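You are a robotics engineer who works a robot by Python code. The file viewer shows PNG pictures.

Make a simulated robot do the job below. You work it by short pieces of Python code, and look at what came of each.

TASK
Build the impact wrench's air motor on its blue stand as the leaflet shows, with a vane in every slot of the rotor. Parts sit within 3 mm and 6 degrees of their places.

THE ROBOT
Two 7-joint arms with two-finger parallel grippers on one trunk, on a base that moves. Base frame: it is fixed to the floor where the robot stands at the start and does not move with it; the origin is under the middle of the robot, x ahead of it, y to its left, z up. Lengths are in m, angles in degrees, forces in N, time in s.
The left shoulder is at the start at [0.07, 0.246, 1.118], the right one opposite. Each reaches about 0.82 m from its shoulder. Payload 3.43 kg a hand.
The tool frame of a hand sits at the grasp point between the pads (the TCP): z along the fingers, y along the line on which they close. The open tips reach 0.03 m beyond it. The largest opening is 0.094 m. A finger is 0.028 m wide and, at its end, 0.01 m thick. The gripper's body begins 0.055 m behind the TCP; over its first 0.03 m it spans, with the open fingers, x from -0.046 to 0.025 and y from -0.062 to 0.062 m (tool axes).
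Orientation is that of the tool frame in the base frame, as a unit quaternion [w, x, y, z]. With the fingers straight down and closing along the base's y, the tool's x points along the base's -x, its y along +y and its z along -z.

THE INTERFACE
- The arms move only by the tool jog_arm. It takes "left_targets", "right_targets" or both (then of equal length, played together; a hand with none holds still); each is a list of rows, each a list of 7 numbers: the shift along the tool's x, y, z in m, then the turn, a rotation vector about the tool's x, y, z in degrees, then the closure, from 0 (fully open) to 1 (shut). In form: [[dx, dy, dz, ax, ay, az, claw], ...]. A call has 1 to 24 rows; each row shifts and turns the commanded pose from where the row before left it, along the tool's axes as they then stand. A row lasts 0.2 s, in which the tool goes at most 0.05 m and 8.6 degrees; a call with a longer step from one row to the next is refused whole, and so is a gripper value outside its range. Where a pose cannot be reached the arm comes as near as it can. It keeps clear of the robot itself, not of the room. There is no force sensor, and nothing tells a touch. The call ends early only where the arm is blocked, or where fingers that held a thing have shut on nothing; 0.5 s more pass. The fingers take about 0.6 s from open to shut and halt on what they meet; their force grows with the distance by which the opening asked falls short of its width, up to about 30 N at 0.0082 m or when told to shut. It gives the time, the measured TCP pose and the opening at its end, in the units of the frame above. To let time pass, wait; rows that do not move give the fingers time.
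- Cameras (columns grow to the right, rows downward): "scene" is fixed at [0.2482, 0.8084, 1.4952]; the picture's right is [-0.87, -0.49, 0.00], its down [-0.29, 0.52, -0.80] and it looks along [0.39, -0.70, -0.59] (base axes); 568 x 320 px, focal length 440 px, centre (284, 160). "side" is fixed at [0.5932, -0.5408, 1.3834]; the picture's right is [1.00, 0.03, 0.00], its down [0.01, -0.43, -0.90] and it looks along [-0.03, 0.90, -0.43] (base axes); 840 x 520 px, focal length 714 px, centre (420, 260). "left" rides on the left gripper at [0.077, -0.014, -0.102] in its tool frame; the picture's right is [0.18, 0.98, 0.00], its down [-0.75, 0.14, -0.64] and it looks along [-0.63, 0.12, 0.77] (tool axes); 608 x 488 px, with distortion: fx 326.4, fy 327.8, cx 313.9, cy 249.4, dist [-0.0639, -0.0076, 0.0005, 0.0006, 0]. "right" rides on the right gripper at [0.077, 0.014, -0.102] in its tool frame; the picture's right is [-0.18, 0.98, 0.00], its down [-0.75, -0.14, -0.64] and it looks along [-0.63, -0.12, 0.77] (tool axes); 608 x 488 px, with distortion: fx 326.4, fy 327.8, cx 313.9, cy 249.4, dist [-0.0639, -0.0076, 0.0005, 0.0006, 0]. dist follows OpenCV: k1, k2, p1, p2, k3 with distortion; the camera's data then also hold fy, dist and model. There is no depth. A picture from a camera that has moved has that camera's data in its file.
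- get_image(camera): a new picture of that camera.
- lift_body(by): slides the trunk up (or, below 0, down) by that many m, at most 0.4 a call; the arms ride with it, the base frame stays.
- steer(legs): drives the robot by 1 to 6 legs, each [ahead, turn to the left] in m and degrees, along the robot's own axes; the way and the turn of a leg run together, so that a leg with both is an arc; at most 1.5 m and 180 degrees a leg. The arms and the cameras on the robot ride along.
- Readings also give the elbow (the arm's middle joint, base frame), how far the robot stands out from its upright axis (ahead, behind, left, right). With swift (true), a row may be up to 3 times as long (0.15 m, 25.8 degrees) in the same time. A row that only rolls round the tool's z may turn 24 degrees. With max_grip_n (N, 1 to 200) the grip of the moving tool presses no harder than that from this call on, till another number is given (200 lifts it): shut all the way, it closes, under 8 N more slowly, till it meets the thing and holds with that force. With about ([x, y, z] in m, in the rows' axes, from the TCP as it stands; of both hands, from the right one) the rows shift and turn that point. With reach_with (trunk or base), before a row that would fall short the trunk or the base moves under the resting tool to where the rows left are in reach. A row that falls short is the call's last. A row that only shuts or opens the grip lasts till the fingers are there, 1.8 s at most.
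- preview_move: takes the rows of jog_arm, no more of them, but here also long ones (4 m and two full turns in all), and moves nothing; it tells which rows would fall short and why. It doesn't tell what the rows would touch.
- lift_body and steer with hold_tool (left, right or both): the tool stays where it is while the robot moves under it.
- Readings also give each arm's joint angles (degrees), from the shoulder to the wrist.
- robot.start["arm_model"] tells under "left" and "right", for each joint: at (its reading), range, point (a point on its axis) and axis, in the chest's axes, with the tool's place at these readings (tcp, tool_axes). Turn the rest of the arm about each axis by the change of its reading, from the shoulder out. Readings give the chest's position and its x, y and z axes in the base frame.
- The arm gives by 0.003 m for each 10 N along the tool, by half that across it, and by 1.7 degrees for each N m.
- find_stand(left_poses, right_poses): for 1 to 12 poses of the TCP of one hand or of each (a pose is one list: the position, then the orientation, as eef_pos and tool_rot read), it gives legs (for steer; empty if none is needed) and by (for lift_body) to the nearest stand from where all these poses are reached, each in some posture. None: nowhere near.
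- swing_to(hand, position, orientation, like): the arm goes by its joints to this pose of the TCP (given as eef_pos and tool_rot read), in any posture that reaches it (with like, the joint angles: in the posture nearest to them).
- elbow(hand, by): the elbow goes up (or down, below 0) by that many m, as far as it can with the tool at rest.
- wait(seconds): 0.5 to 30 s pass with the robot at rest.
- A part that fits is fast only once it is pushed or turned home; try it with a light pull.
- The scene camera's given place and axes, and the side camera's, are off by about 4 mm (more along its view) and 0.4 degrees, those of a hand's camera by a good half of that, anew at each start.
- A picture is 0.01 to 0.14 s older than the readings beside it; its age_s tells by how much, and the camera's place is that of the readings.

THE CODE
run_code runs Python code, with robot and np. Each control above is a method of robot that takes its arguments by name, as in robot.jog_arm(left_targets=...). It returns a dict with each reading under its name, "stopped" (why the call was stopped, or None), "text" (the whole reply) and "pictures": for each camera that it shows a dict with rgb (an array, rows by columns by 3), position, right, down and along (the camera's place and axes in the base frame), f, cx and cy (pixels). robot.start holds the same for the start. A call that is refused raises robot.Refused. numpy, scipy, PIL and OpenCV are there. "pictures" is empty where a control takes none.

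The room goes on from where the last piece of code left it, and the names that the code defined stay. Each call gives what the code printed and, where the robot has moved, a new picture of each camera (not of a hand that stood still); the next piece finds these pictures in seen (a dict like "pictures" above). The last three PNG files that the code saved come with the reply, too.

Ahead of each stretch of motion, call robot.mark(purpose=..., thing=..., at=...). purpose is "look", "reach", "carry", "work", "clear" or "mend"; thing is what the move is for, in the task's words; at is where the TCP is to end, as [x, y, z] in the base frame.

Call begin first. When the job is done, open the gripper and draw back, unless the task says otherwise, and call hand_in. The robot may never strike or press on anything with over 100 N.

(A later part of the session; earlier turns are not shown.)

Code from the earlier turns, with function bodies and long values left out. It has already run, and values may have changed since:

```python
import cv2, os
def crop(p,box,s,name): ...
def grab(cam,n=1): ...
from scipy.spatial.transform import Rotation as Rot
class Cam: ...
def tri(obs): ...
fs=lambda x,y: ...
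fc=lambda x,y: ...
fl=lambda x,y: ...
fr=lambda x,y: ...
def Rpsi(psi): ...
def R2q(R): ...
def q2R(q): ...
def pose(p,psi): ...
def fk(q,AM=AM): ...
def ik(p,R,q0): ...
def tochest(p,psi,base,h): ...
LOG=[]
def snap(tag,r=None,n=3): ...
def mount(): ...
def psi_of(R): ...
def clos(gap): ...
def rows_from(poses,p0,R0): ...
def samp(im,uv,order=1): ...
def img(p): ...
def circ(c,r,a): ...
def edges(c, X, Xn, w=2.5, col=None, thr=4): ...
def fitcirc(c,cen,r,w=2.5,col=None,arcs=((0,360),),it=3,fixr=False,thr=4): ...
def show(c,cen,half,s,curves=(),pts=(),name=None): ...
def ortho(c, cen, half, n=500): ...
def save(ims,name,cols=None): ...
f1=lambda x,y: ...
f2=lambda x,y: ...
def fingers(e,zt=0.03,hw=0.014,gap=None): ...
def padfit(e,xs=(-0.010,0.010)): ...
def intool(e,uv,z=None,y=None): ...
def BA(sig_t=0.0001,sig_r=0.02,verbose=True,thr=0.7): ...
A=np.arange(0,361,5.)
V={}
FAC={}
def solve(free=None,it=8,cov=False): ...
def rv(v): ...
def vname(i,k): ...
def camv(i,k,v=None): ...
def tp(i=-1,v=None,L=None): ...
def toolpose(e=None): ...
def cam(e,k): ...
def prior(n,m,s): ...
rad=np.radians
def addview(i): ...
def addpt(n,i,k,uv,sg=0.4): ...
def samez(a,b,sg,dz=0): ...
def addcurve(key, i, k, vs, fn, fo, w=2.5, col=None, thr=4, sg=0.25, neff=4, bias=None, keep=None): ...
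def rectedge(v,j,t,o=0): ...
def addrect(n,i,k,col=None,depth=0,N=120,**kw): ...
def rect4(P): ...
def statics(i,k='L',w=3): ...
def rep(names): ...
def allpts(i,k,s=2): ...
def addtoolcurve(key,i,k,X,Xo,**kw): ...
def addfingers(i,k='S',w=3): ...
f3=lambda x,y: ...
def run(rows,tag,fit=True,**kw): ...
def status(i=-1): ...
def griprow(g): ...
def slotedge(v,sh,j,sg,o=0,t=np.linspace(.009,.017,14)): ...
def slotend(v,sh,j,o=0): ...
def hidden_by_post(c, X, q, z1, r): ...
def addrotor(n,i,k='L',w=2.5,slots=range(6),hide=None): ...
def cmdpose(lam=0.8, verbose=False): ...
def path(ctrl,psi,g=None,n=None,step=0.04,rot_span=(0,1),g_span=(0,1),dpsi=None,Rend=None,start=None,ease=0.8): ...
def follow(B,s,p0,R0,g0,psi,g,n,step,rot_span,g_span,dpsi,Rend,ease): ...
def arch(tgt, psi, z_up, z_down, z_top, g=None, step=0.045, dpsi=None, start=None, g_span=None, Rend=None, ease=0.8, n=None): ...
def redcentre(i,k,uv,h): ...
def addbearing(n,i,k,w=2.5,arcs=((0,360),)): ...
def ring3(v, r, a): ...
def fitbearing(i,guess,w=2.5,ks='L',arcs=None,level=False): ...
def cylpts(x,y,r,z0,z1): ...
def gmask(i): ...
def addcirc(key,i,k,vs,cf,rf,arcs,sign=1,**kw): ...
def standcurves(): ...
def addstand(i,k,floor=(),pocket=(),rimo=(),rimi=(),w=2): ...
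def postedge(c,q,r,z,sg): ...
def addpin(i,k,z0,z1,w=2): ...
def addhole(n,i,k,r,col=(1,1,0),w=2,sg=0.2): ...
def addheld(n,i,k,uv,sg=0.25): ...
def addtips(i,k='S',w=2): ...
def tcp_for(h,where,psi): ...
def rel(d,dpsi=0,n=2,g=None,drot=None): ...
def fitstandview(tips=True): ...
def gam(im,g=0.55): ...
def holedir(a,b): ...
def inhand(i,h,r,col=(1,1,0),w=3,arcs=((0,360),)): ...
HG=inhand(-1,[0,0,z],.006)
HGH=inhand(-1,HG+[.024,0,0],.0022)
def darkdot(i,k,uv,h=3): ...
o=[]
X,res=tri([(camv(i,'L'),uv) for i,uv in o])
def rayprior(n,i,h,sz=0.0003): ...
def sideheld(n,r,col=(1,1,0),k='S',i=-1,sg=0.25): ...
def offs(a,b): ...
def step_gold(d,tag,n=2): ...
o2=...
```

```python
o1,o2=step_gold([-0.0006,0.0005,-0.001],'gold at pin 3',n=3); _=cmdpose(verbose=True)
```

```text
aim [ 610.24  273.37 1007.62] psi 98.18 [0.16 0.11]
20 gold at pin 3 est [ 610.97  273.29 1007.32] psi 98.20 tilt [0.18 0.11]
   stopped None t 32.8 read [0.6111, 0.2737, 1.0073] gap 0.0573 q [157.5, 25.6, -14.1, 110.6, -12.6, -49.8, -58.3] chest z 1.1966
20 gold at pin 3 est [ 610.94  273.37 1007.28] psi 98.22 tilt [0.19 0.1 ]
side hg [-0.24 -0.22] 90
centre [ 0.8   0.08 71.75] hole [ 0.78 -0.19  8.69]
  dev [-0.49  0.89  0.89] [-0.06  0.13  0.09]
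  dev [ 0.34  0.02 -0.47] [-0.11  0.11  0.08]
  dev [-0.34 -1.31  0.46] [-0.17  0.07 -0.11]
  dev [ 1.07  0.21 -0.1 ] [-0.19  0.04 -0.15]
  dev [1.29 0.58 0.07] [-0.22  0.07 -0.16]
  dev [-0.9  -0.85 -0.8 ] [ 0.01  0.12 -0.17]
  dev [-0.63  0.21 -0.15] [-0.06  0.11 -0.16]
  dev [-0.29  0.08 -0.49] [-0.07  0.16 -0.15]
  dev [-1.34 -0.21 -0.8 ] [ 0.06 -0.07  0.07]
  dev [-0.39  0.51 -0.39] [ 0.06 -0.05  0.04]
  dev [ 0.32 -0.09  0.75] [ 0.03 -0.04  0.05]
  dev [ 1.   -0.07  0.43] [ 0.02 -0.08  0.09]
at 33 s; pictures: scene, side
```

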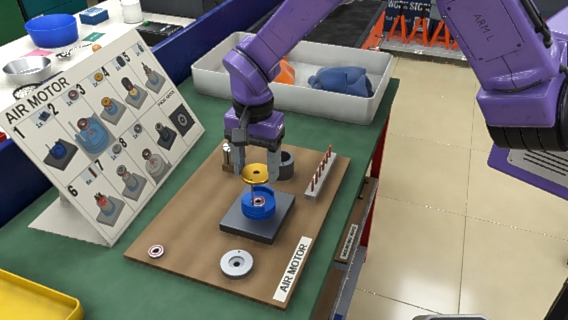

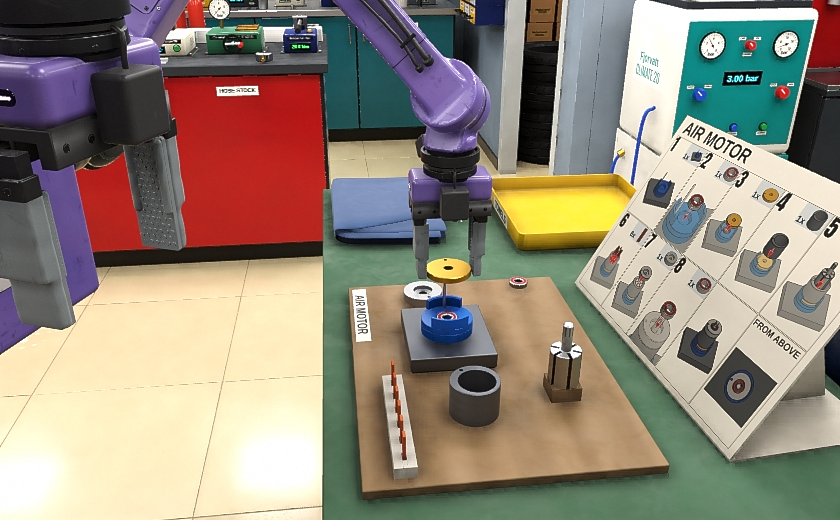

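```python
ref=cv2.cvtColor(LOG[2]['S']['rgb'],cv2.COLOR_RGB2GRAY).astype(np.float32)[200:345,0:200]
for i in range(2,len(LOG)):
    g=cv2.cvtColor(LOG[i]['S']['rgb'],cv2.COLOR_RGB2GRAY).astype(np.float32)[200:345,0:200]
    W=np.eye(2,3,dtype=np.float32); cc,W=cv2.findTransformECC(ref,g,W,cv2.MOTION_TRANSLATION)
    rr=LOG[i]['r']; p,R=tp(i); pc,Rc=tp(i,V['L'])
    if 'rows' in LOG[i] and i!=5:
        a,B=tp(i-1); a0=a.copy()
        for w in LOG[i]['rows']: a=a+B@np.array(w[:3]); B=B@rv(rad(w[3:6]))
        s='cmd %s err %s'%(((a-a0)*1e3).round(1),((p-a)*1e3).round(2))
    else: s=''
    print(i,rr['clock'],W[:,2].round(2),'read-vis',((rr['left_eef_pos']-p)*1e3).round(1),'cam-vis',((pc-p)*1e3).round(1),s)
```

```text
2 5.9 [0. 0.] read-vis [-0.2 -0.7  0.6] cam-vis [-1.3  0.3  1.1] 
3 7.3 [-1.23  0.09] read-vis [-0.3 -0.5  0.1] cam-vis [0.4 0.5 0.3] 
4 8.8 [-0.91  0.09] read-vis [ 1.3 -0.1  0.8] cam-vis [ 1.  -1.2 -0.6] cmd [-0.6  0.1 -4.3] err [-0.16  0.33  1.54]
5 10.6 [-0.45  0.12] read-vis [0.  0.3 0.2] cam-vis [0.2 1.6 0.5] 
6 12.2 [-0.72  0.04] read-vis [-1.  -1.1  0.4] cam-vis [-0.4  0.2  0.7] cmd [  13.2  -19.3 -107. ] err [-0.18  0.2   0.57]
7 13.6 [-1.07  0.1 ] read-vis [ 0.4 -0.1 -1. ] cam-vis [-0.8 -1.3 -0.8] cmd [-0.   0.  -0.7] err [-0.22  0.81  0.24]
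8 14.6 [-1.14  0.09] read-vis [ 0.8 -0.  -0. ] cam-vis [-0.6 -0.4 -0.1] cmd [ 0. -0. 15.] err [ 0.79 -0.89 -1.36]
9 17.5 [-0.52  0.  ] read-vis [ 0.5  0.6 -0.1] cam-vis [0.2 0.5 0.8] cmd [-147.   206.1   82.1] err [-0.56 -1.29  1.04]
10 18.8 [-0.93  0.05] read-vis [-0.4  0.2  0.2] cam-vis [ 0.6 -0.7 -0.5] cmd [  0.1   1.2 -50.4] err [ 1.47  1.67 -0.56]
11 19.5 [-0.81  0.01] read-vis [-0.1 -0.3  0. ] cam-vis [-0.1  0.1 -0. ] cmd [-1.5 -0.3 -3. ] err [0.21 0.38 0.17]
12 20.2 [-1.18 -0.03] read-vis [-0.7 -0.2 -0.6] cam-vis [-1.1 -0.9 -1.1] cmd [-0.2 -0.3 -3.3] err [0.07 0.03 1.71]
13 20.8 [-1.2  -0.05] read-vis [-0.6 -0.2 -0.6] cam-vis [-0.3 -0.7 -0.1] cmd [0. 0. 0.] err [ 0.41 -0.36  0.01]
14 24.7 [-0.58 -0.06] read-vis [ 0.7  0.4 -0.4] cam-vis [-0.1  1.4  0.3] cmd [128.2  69.4 -37.3] err [-2.94 -0.54 -2.53]
15 26.1 [-0.9   0.05] read-vis [ 0.7 -0.1 -0.9] cam-vis [-0.7  0.5 -0.5] cmd [ 1.4  1.1 -2.1] err [0.27 1.07 0.65]
16 27.2 [-0.87  0.03] read-vis [ 0.9  0.4 -0.7] cam-vis [-0.6  1.2 -0. ] cmd [ 0. -0. 15.] err [ 0.31 -0.14 -0.34]
17 30.3 [-0.35  0.06] read-vis [ 0.  -0.3  0.7] cam-vis [ 0.4 -0.2 -0.7] cmd [-127.9  -71.2  111.5] err [-1.17 -0.75 -0.75]
18 31.3 [-0.23  0.06] read-vis [-0.3  0.3  0.7] cam-vis [-0.3 -0.3 -0.4] cmd [  0.8   0.5 -18. ] err [0.93 0.7  0.41]
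19 31.9 [-0.1   0.08] read-vis [ 0.4 -0.6 -0.2] cam-vis [ 1.6  0.6 -1. ] cmd [-0.5 -0.6 -3. ] err [ 0.7  -0.6   1.15]
20 32.8 [-0.41  0.07] read-vis [0.2 0.3 0. ] cam-vis [-0.3 -0.1 -1. ] cmd [-0.6  0.5 -1. ] err [ 0.68  0.03 -0.32]
at 33 s; pictures: none, as the robot has not moved
```

```python
p0,R0=cmdpose()
rows=rows_from([(p0+np.array(d)*1e-3,R0,1.0) for d in ([-0.8,0.1,0],[-0.8,0.1,-1.2],[-0.8,0.1,-3.0])],p0,R0)
r=run(rows,'gold on pin'); fitstandview(); sideheld('hg',.006); solve([vname(-1,'L')]); o1,o2=offs('hg','hgh')
h1=inhand(-1,HG,.006); h2=inhand(-1,HGH,.0022)
save([gam(show(camv(-1,'L'),V['pin'],55,8),.8),show(camv(-1,'S'),V['pin'],44,10)],'a.png')
```

```text
aim [ 610.12  273.49 1004.3 ] psi 98.22 [0.19 0.09]
21 gold on pin est [ 609.72  273.58 1003.64] psi 98.21 tilt [0.15 0.08]
   stopped None t 33.7 read [0.6106, 0.2736, 1.0042] gap 0.0573 q [157.2, 25.6, -14.2, 110.9, -13.0, -49.0, -58.4] chest z 1.1966
21 gold on pin est [ 609.6   273.55 1003.56] psi 98.21 tilt [0.19 0.09]
side hg [-0.1   0.09] 90
centre [-0.54  0.22 68.  ] hole [-0.56 -0.05  4.93]
in hand [-0.1  -0.02 23.93] r 6.18 res 0.05 n 90
in hand [23.83 -0.19 23.93] r 2.27 res 0.04 n 81
at 34 s; pictures: scene, left, side, a.png
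```

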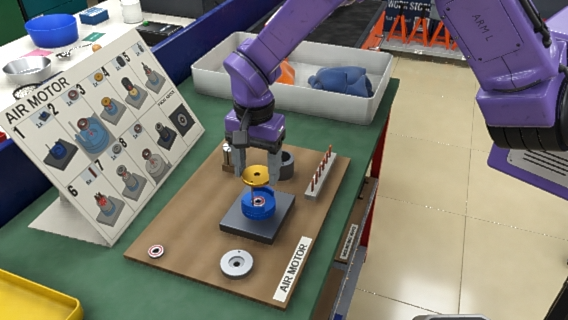

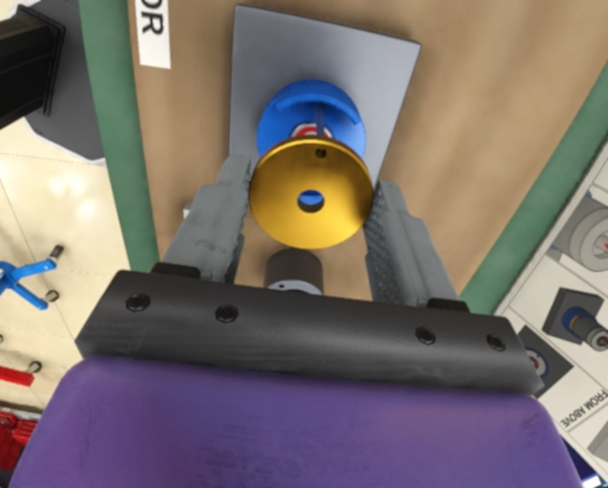

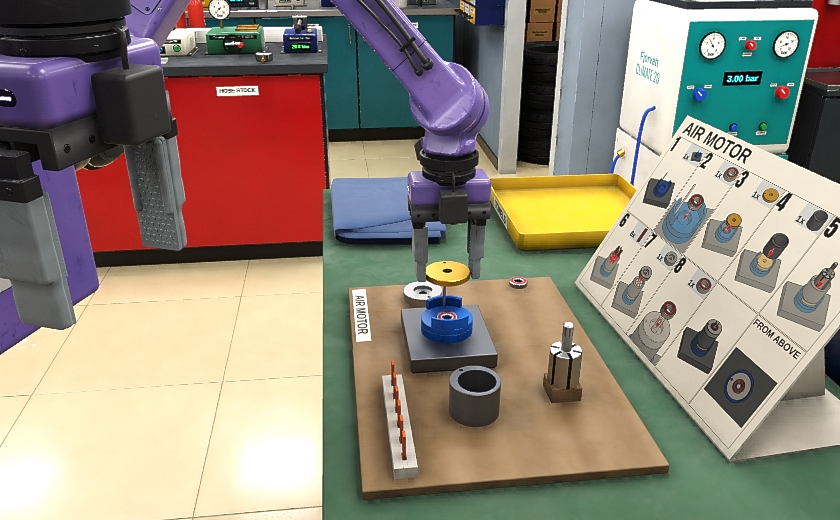

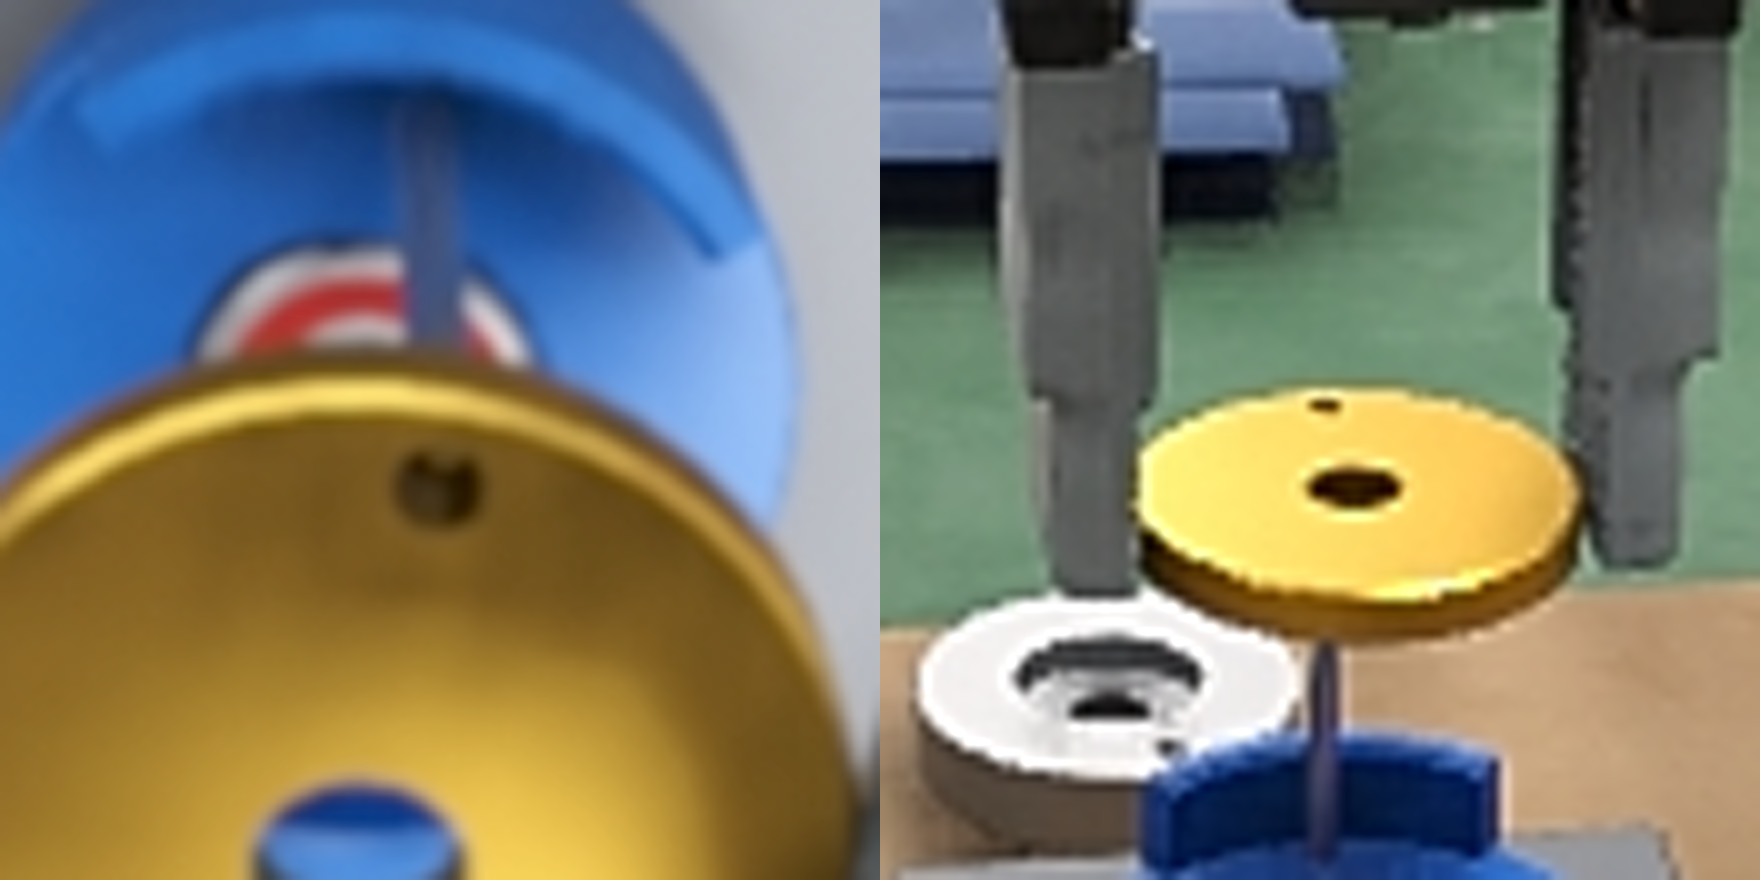

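```python
robot.mark(purpose="carry",thing="gold rear end plate",at=[0.6103,0.2733,0.945])
def ok_gold():
    h1=inhand(-1,HG,.006); return np.abs(h1-HG).max()<5e-4
def discfit(i,h,r=0.0283,w=2.5,arcs=((110,250),(-60,60)),col=None):
    # centre and tilt of a held disc from its rim (tool frame)
    p,R=tp(i); c=camv(i,'L'); out=[]
    for a,b in arcs:
        an=np.arange(a,b,3.); E=edges(c,circ(h,r,an)@R.T+p,circ(h,r+.001,an)@R.T+p,w,col); Q=intool(LOG[i],E,z=h[2]); out.append(np.median(np.linalg.norm((Q-h)[:,:2],axis=1))*1e3)
    return np.round(out,2)
print(discfit(17,HG),discfit(21,HG))
o1,o2=step_gold([0.0004,0,-0.010],'gold down 1',3); print(ok_gold(),discfit(-1,HG))
save([gam(show(camv(-1,'L'),V['pin']-[0,.02,0],88,5),.8),show(camv(-1,'S'),V['pin'],44,10)],'a.png')
```

```text
[28.46 27.92] [28.24 27.92]
aim [609.99 273.54 993.54] psi 98.21 [0.19 0.09]
22 gold down 1 est [609.99 273.56 993.49] psi 98.18 tilt [0.14 0.11]
   stopped None t 34.7 read [0.6101, 0.2741, 0.9933] gap 0.0573 q [155.6, 25.9, -14.0, 110.8, -13.7, -47.4, -58.6] chest z 1.1965
22 gold down 1 est [609.88 273.53 993.39] psi 98.19 tilt [0.17 0.11]
side hg [-0.19 -0.09] 90
centre [-0.26  0.23 57.85] hole [-0.27 -0.04 -5.21]
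in hand [-0.14 -0.02 23.93] r 6.14 res 0.05 n 90
True [28.24 27.9 ]
at 35 s; pictures: scene, left, side, a.png
```

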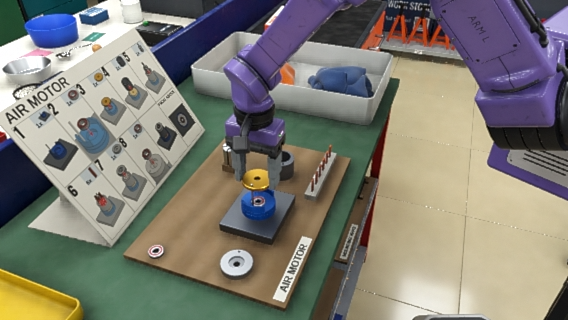

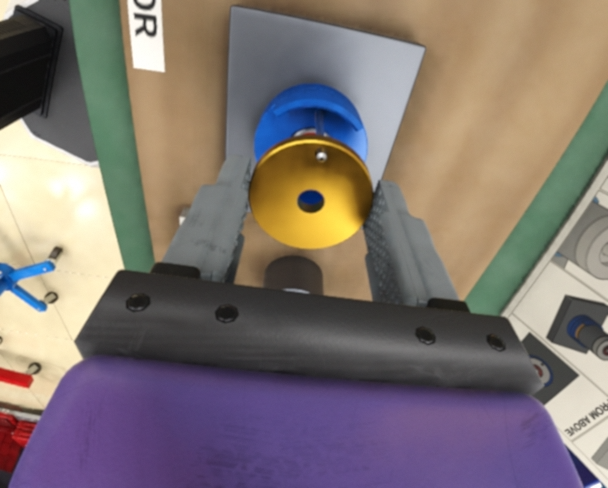

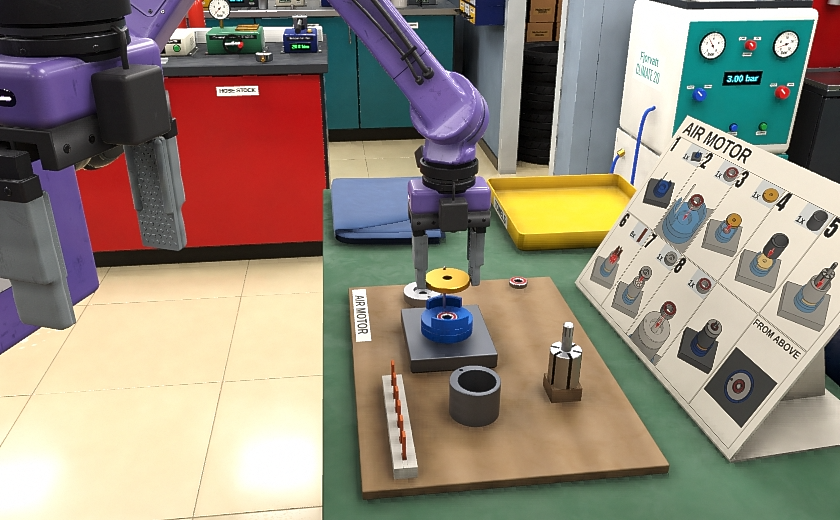

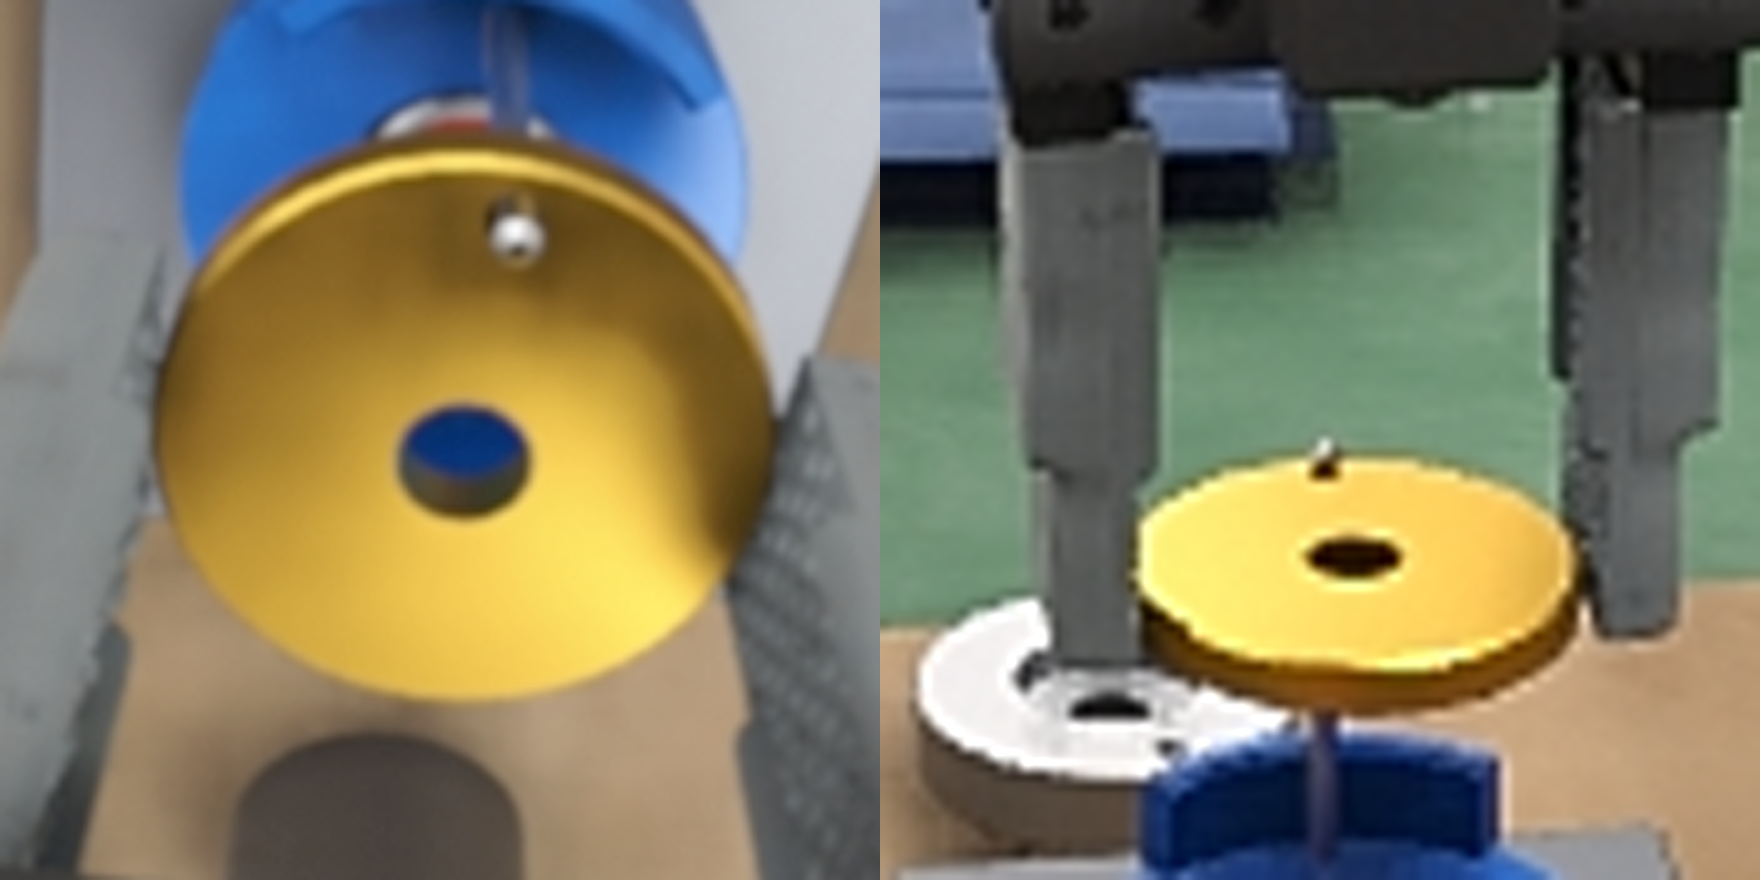

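```python
o1,o2=step_gold([0.0001,0,-0.031],'gold down 2',6); d=discfit(-1,HG); print(d)
if abs(d[0]-28.25)<0.5 and abs(d[1]-27.9)<0.5 and np.hypot(*o1[:2])<0.001:
    o1,o2=step_gold([-o1[0]*.7,-(o1[1]-.0001)*.7,0.0093-o1[2]],'gold seated',5); print(discfit(-1,HG))
save([gam(show(camv(-1,'L'),V['stand'],110,4),.8),show(camv(-1,'S'),V['stand']+[0,0,.02],44,10)],'a.png')
```

```text
aim [609.99 273.55 962.4 ] psi 98.19 [0.18 0.11]
23 gold down 2 est [609.7  273.19 962.03] psi 98.13 tilt [0.2  0.06]
   stopped None t 36.4 read [0.6099, 0.2732, 0.9613] gap 0.0573 q [150.7, 26.7, -13.3, 110.5, -16.0, -42.1, -59.4] chest z 1.1966
23 gold down 2 est [609.79 273.19 962.06] psi 98.13 tilt [0.18 0.07]
side hg [-0.16  0.08] 90
centre [-0.34 -0.14 26.51] hole [ -0.33  -0.41 -36.56]
[28.24 28.52]
at 36 s; pictures: scene, left, side, a.png
```

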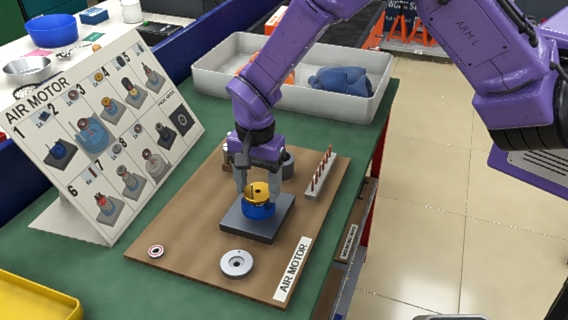

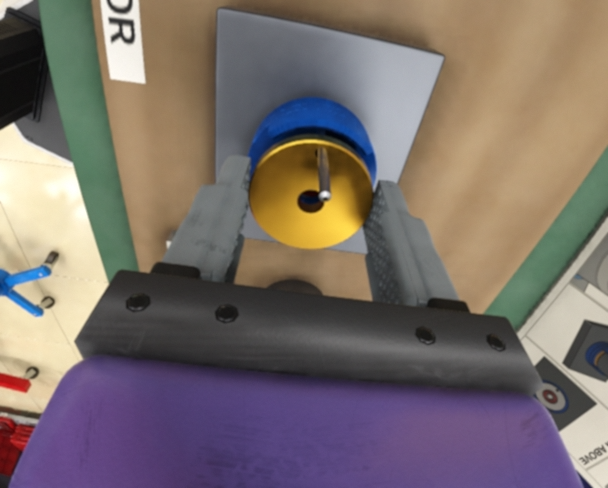

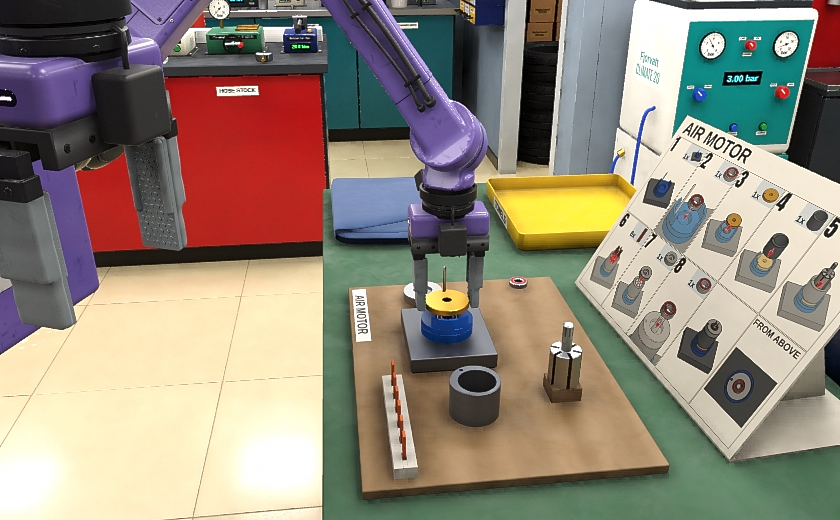

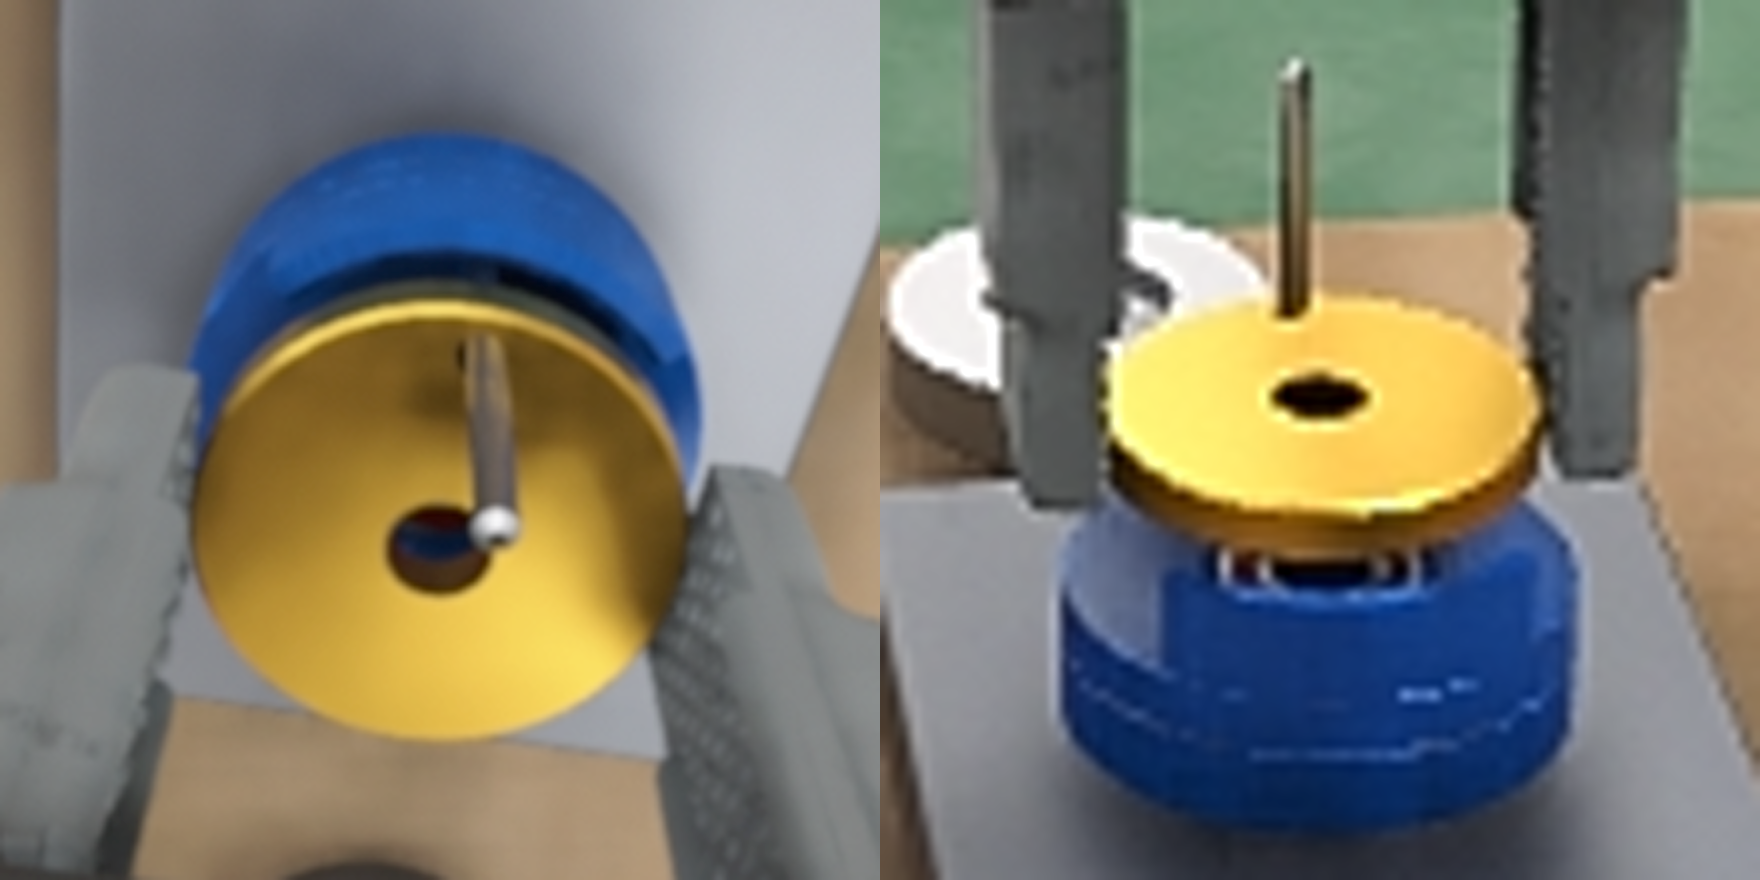

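```python
o1,o2=step_gold([0.0003,0.0003,0.0090-o1[2]],'gold seated',5); print(discfit(-1,HG))
save([gam(show(camv(-1,'L'),V['stand'],110,4),.8),show(camv(-1,'S'),V['stand']+[0,0,.02],44,10)],'a.png')
```

```text
aim [610.1  273.48 944.54] psi 98.13 [0.18 0.07]
24 gold seated est [609.85 273.32 950.22] psi 98.30 tilt [0.33 0.19]
   stopped None t 37.8 read [0.6098, 0.2735, 0.9506] gap 0.0577 q [148.4, 26.9, -13.0, 109.8, -16.8, -40.2, -59.6] chest z 1.1973
24 gold seated est [609.86 273.29 950.22] psi 98.29 tilt [0.33 0.19]
side hg [-0.17 -1.4 ] 90
centre [-0.21  0.02 14.69] hole [ -0.26  -0.25 -48.35]
[27.76 27.75]
at 38 s; pictures: scene, left, side, a.png
```

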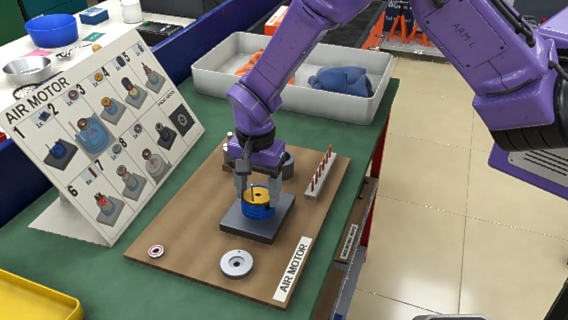

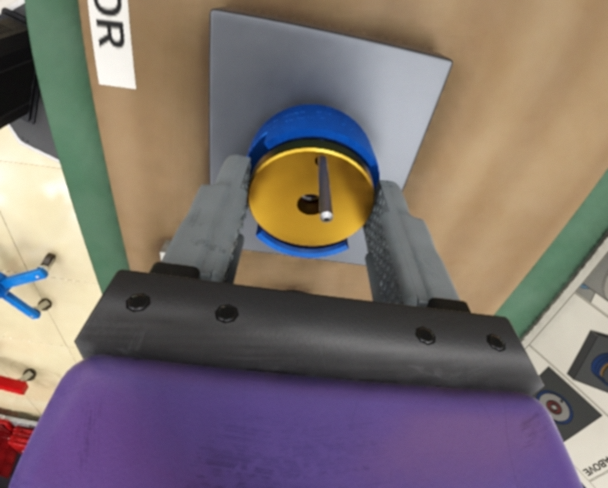

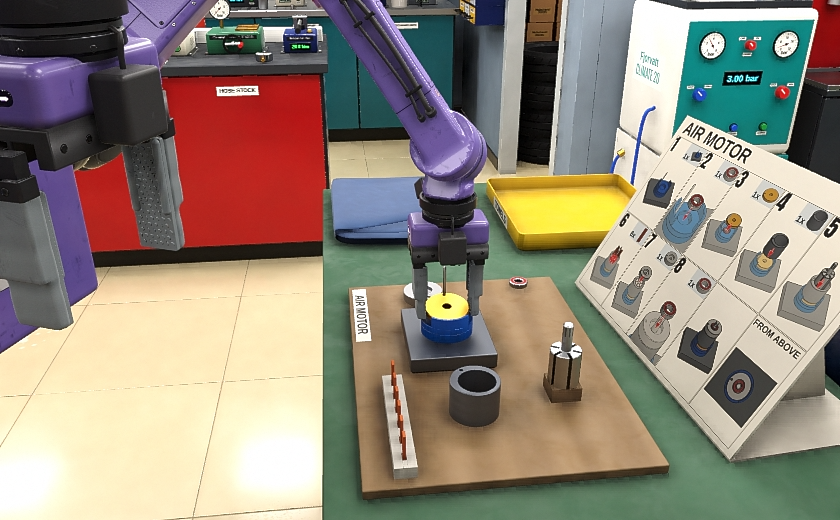

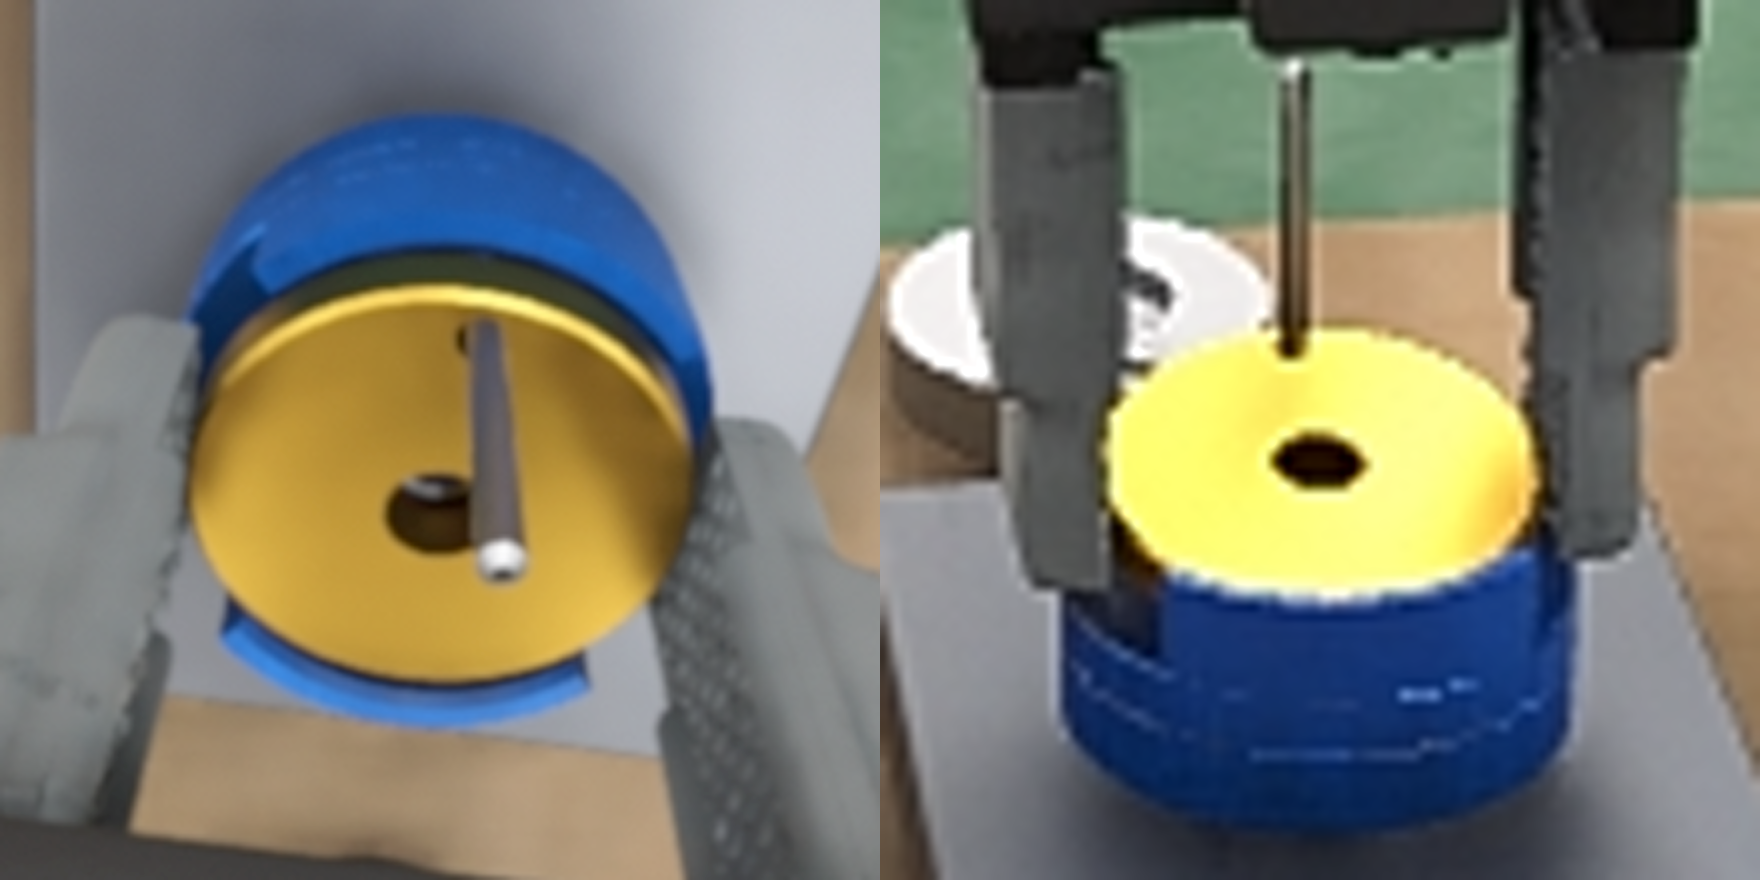

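```python
LOG[24]['contact']=True; FAC.pop(('held','hg',24,'S')); 
for k in (('rimi',0),('pinside',-1),('pinside',1),('floor',0),('floor',1)): FAC.pop((k,24,'L'),None)
solve(['V24']); status()
def fitdisc(i,v0,items,it=3,w=3,sig=(.01,.01,.01,.3,.3)):
    i%=len(LOG); V['tmp']=np.array(v0,float); prior('tmp',V['tmp'],sig)
    e=LOG[i]; m=e.get('_m'); e['_m']=np.zeros((488,608),np.uint8)
    for t in range(it):
        for j,(k,rr,arc,col,*dz) in enumerate(items):
            a=np.arange(*arc,3.); dz=dz[0] if dz else 0
            f=lambda v,r_,a=a,dz=dz:ring3(v,r_,a)+dz*rv([v[3],v[4],0])[:,2]
            addcurve(('tmp',j),i,k,['tmp'],lambda v,rr=rr,f=f:f(v,rr),lambda v,rr=rr,f=f:f(v,rr+.001),w=w if t==0 else 1.5,col=col,neff=6)
        solve(['tmp'])
    for k in [k for k,f in FAC.items() if 'tmp' in f[0]]: del FAC[k]
    if m is None: del e['_m']
    else: e['_m']=m
    p,R=tp(i); v=V['tmp']; print('disc-stand',((v[:3]-V['stand'])*1e3).round(2),'tilt',np.degrees(v[3:]).round(1),'in tool',(R.T@(v[:3]-p)*1e3).round(2)); return v.copy()
GI=[('L',.00615,(60,330),(1,1,0)),('L',.0282,(205,340),(-1,-0.5,0.5)),('L',.0283,(40,160),(-1,-1,0),-.0005),('S',.0058,(0,360),(1,1,0)),('S',.0285,(20,160),(-1,-1,0.5))]
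for i in (23,24):
    p,R=tp(i); v=fitdisc(i,np.r_[p+R@V['hg']+[0,0,.002*(i==24)],.19*(i==24),0],GI)
c=camv(24,'L'); s=V['stand']; h=V['ssh']; B=np.arange(53,144,3.); nz=rv([v[3],v[4],0])[:,2]
cs=[ring3(v,.0285,A),ring3(v,.0287,np.arange(20,180,3.))-nz*.008,circ(s+[0,0,h[2]],.0295,B),circ(s+[0,0,h[2]],.0295,B+180)]
print('lower edge pin side',(ring3(v,.0287,np.array([53,98,143,233,278,323]))-nz*.008-s)*1e3)
save([gam(show(c,V['stand']+[0,0,.012],75,6),.7),gam(show(c,V['stand']+[0,0,.012],75,6,cs),.7),gam(show(camv(24,'C'),V['stand']+[0,0,.012],25,18),.7),gam(show(camv(24,'C'),V['stand']+[0,0,.012],25,18,cs),.7)],'a.png',2)
```

```text
24 gold seated est [609.86 273.29 950.22] psi 98.29 tilt [0.33 0.19]
disc-stand [-0.56  0.41 26.48] tilt [-1.7 -0.6] in tool [ 0.53 -0.1  23.89]
disc-stand [-0.34  0.24 17.11] tilt [7.7 1.3] in tool [ 0.2  -0.05 21.43]
lower edge pin side [[ 16.7748  24.0529  11.8666]
 [ -4.477   29.4689  13.1048]
 [-23.416   18.392   12.046 ]
 [-17.8324 -21.4257   6.5005]
 [  3.4194 -26.8418   5.2624]
 [ 22.3584 -15.7649   6.3212]]
at 38 s; pictures: a.png
```

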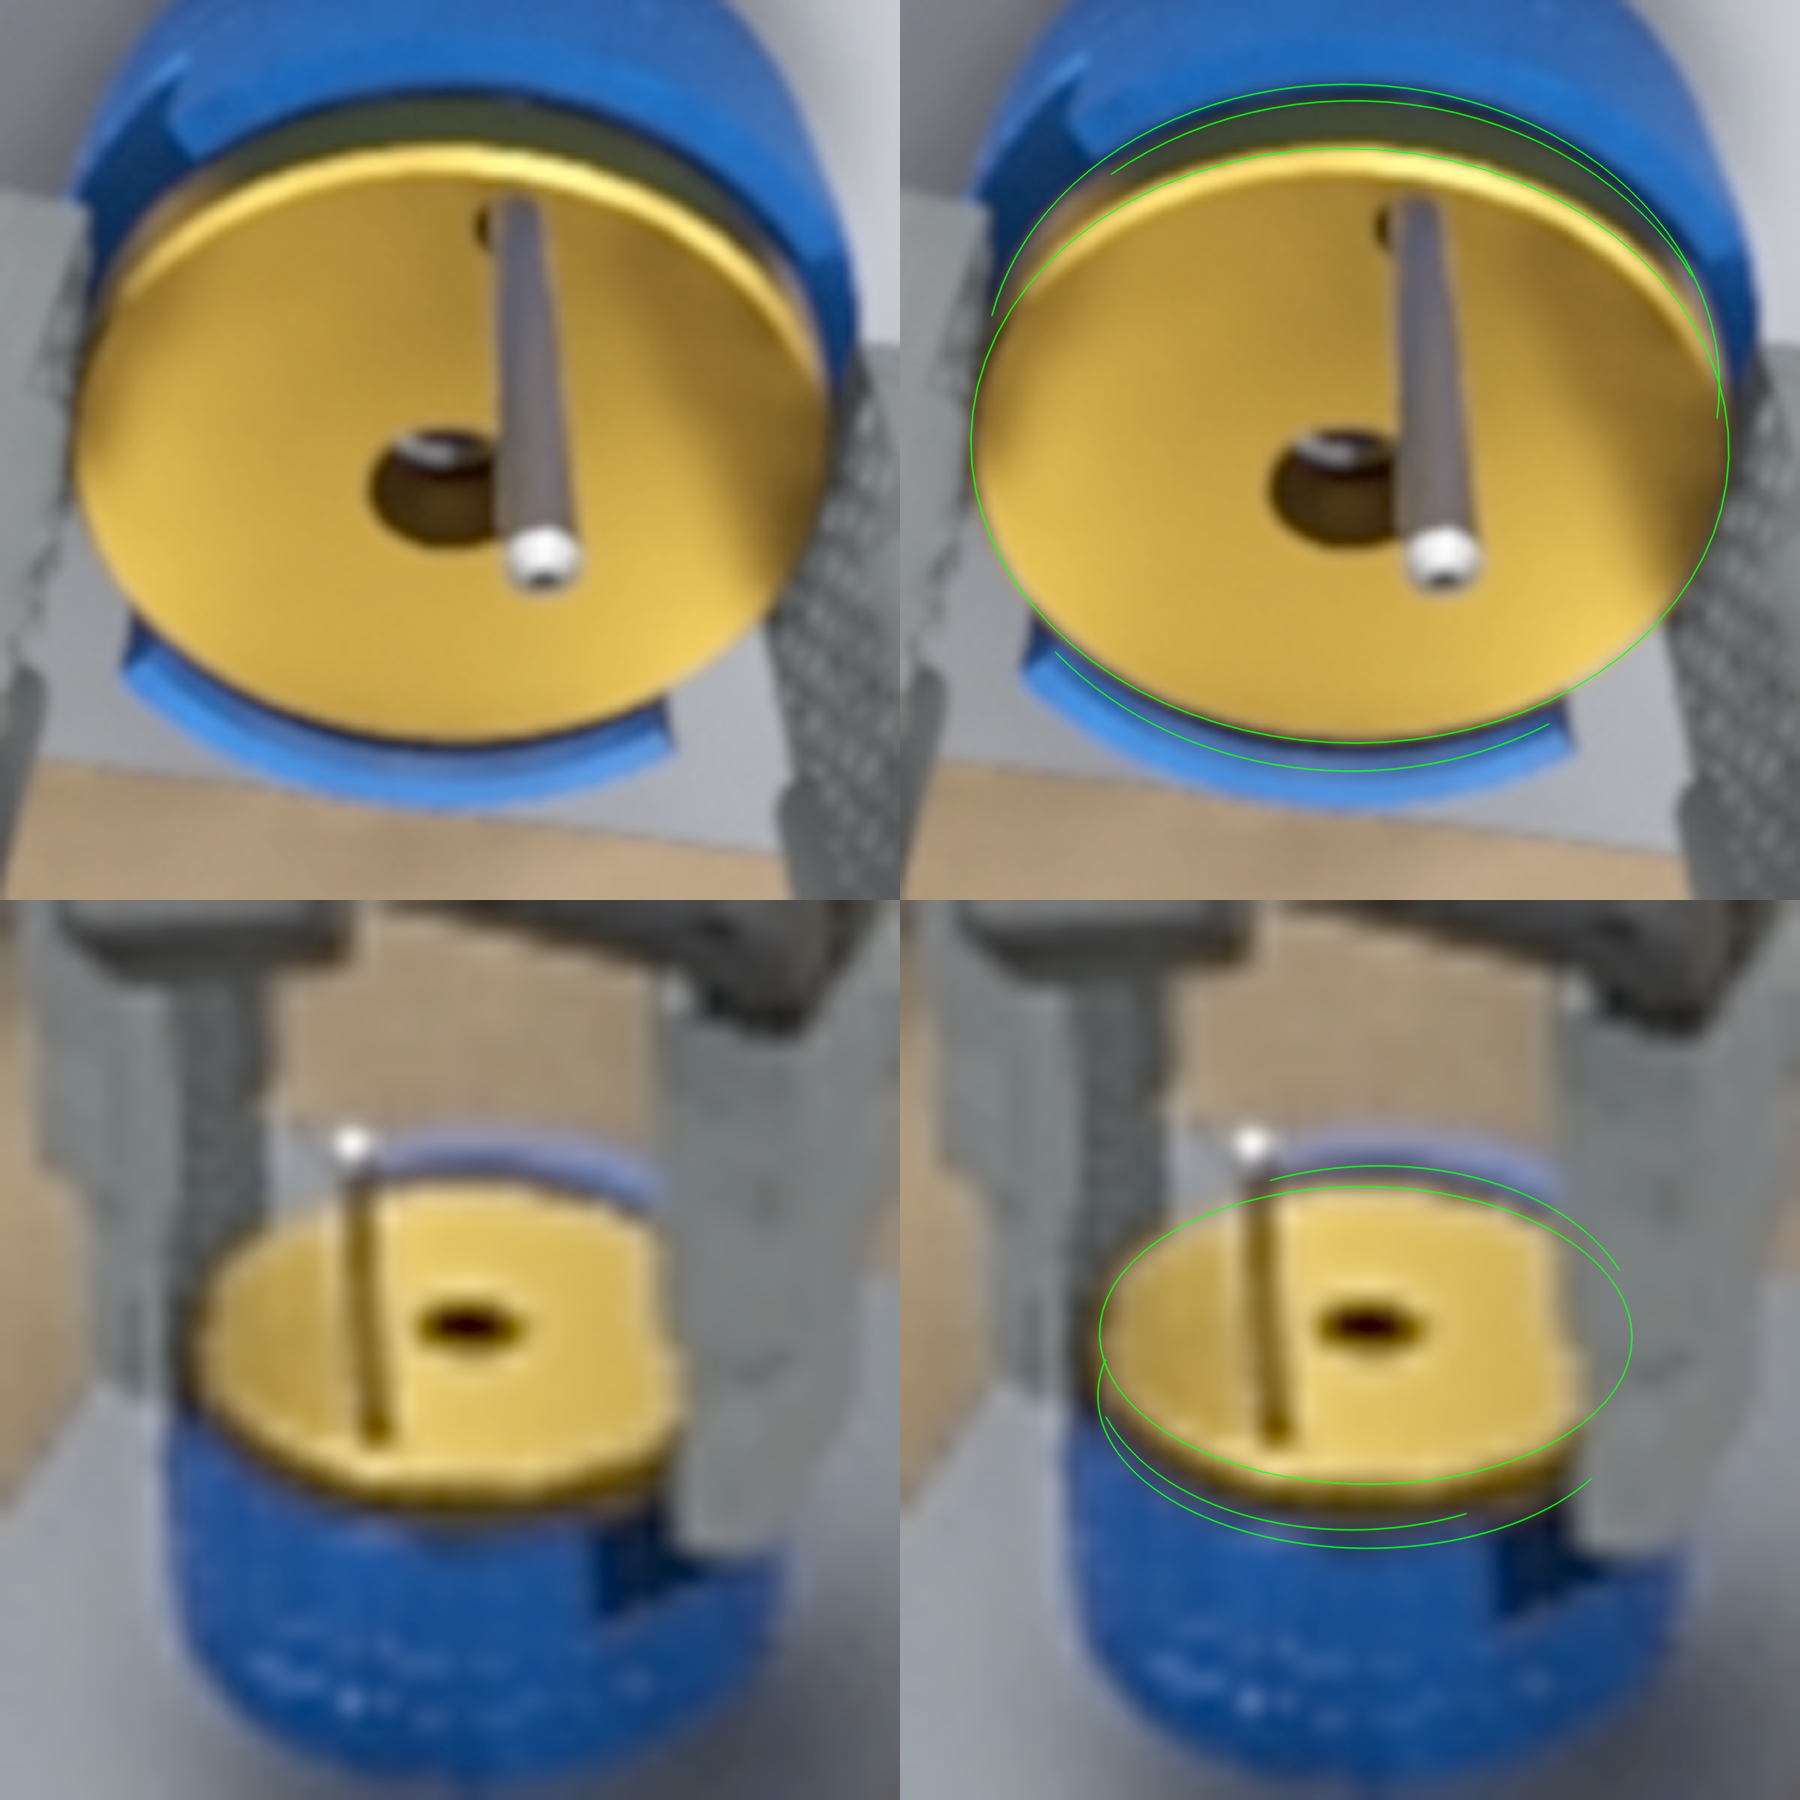

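```python
p0,R0=cmdpose(); p,R=tp(); print(p0,p)
h=np.array([-0.0001,0,0.0214]); R1=Rpsi(98.15)@rv(rad([0,-8.7,0])); c1=V['stand']+[0,-0.0001,0.0208]; p1=c1-R1@h
bias=np.r_[p0[:2]-np.array([0.6101,0.2735]),0]; print(bias)
poses=[(p0+[0,0,0.0053],R0,1.0)]
for t in (1/3,2/3,1):
    poses.append((poses[0][0]*(1-t)+(p1+bias)*t,R0@rv(Rot.from_matrix(R0.T@R1).as_rotvec()*t),1.0))
robot.mark(purpose="mend",thing="gold rear end plate",at=[float(x) for x in p1])
r=run(rows_from(poses,p0,R0),'gold levelled'); FAC.pop((('plate',3),len(LOG)-1,'L'),None)
p,R=tp(); v=fitdisc(-1,np.r_[p+R@h,0,0],GI)
save([gam(show(camv(-1,'L'),V['stand']+[0,0,.012],75,6),.7),show(camv(-1,'S'),V['stand']+[0,0,.02],45,10)],'a.png')
```

```text
[0.6101 0.2738 0.945 ] [0.6099 0.2733 0.9502]
[-0.      0.0003  0.    ]
aim [609.5  276.29 958.8 ] psi 98.26 [ 1.43 -8.47]
25 gold levelled est [610.28 276.8  953.09] psi 98.06 tilt [ 1.29 -8.74]
   stopped None t 39.1 read [0.6097, 0.2769, 0.9526] gap 0.0577 q [152.9, 36.8, -14.0, 109.2, -15.4, -42.1, -65.7] chest z 1.1956
disc-stand [ 0.38  0.54 20.18] tilt [-1.7  0.4] in tool [ 0.35 -0.09 21.43]
at 39 s; pictures: scene, left, side, a.png
```

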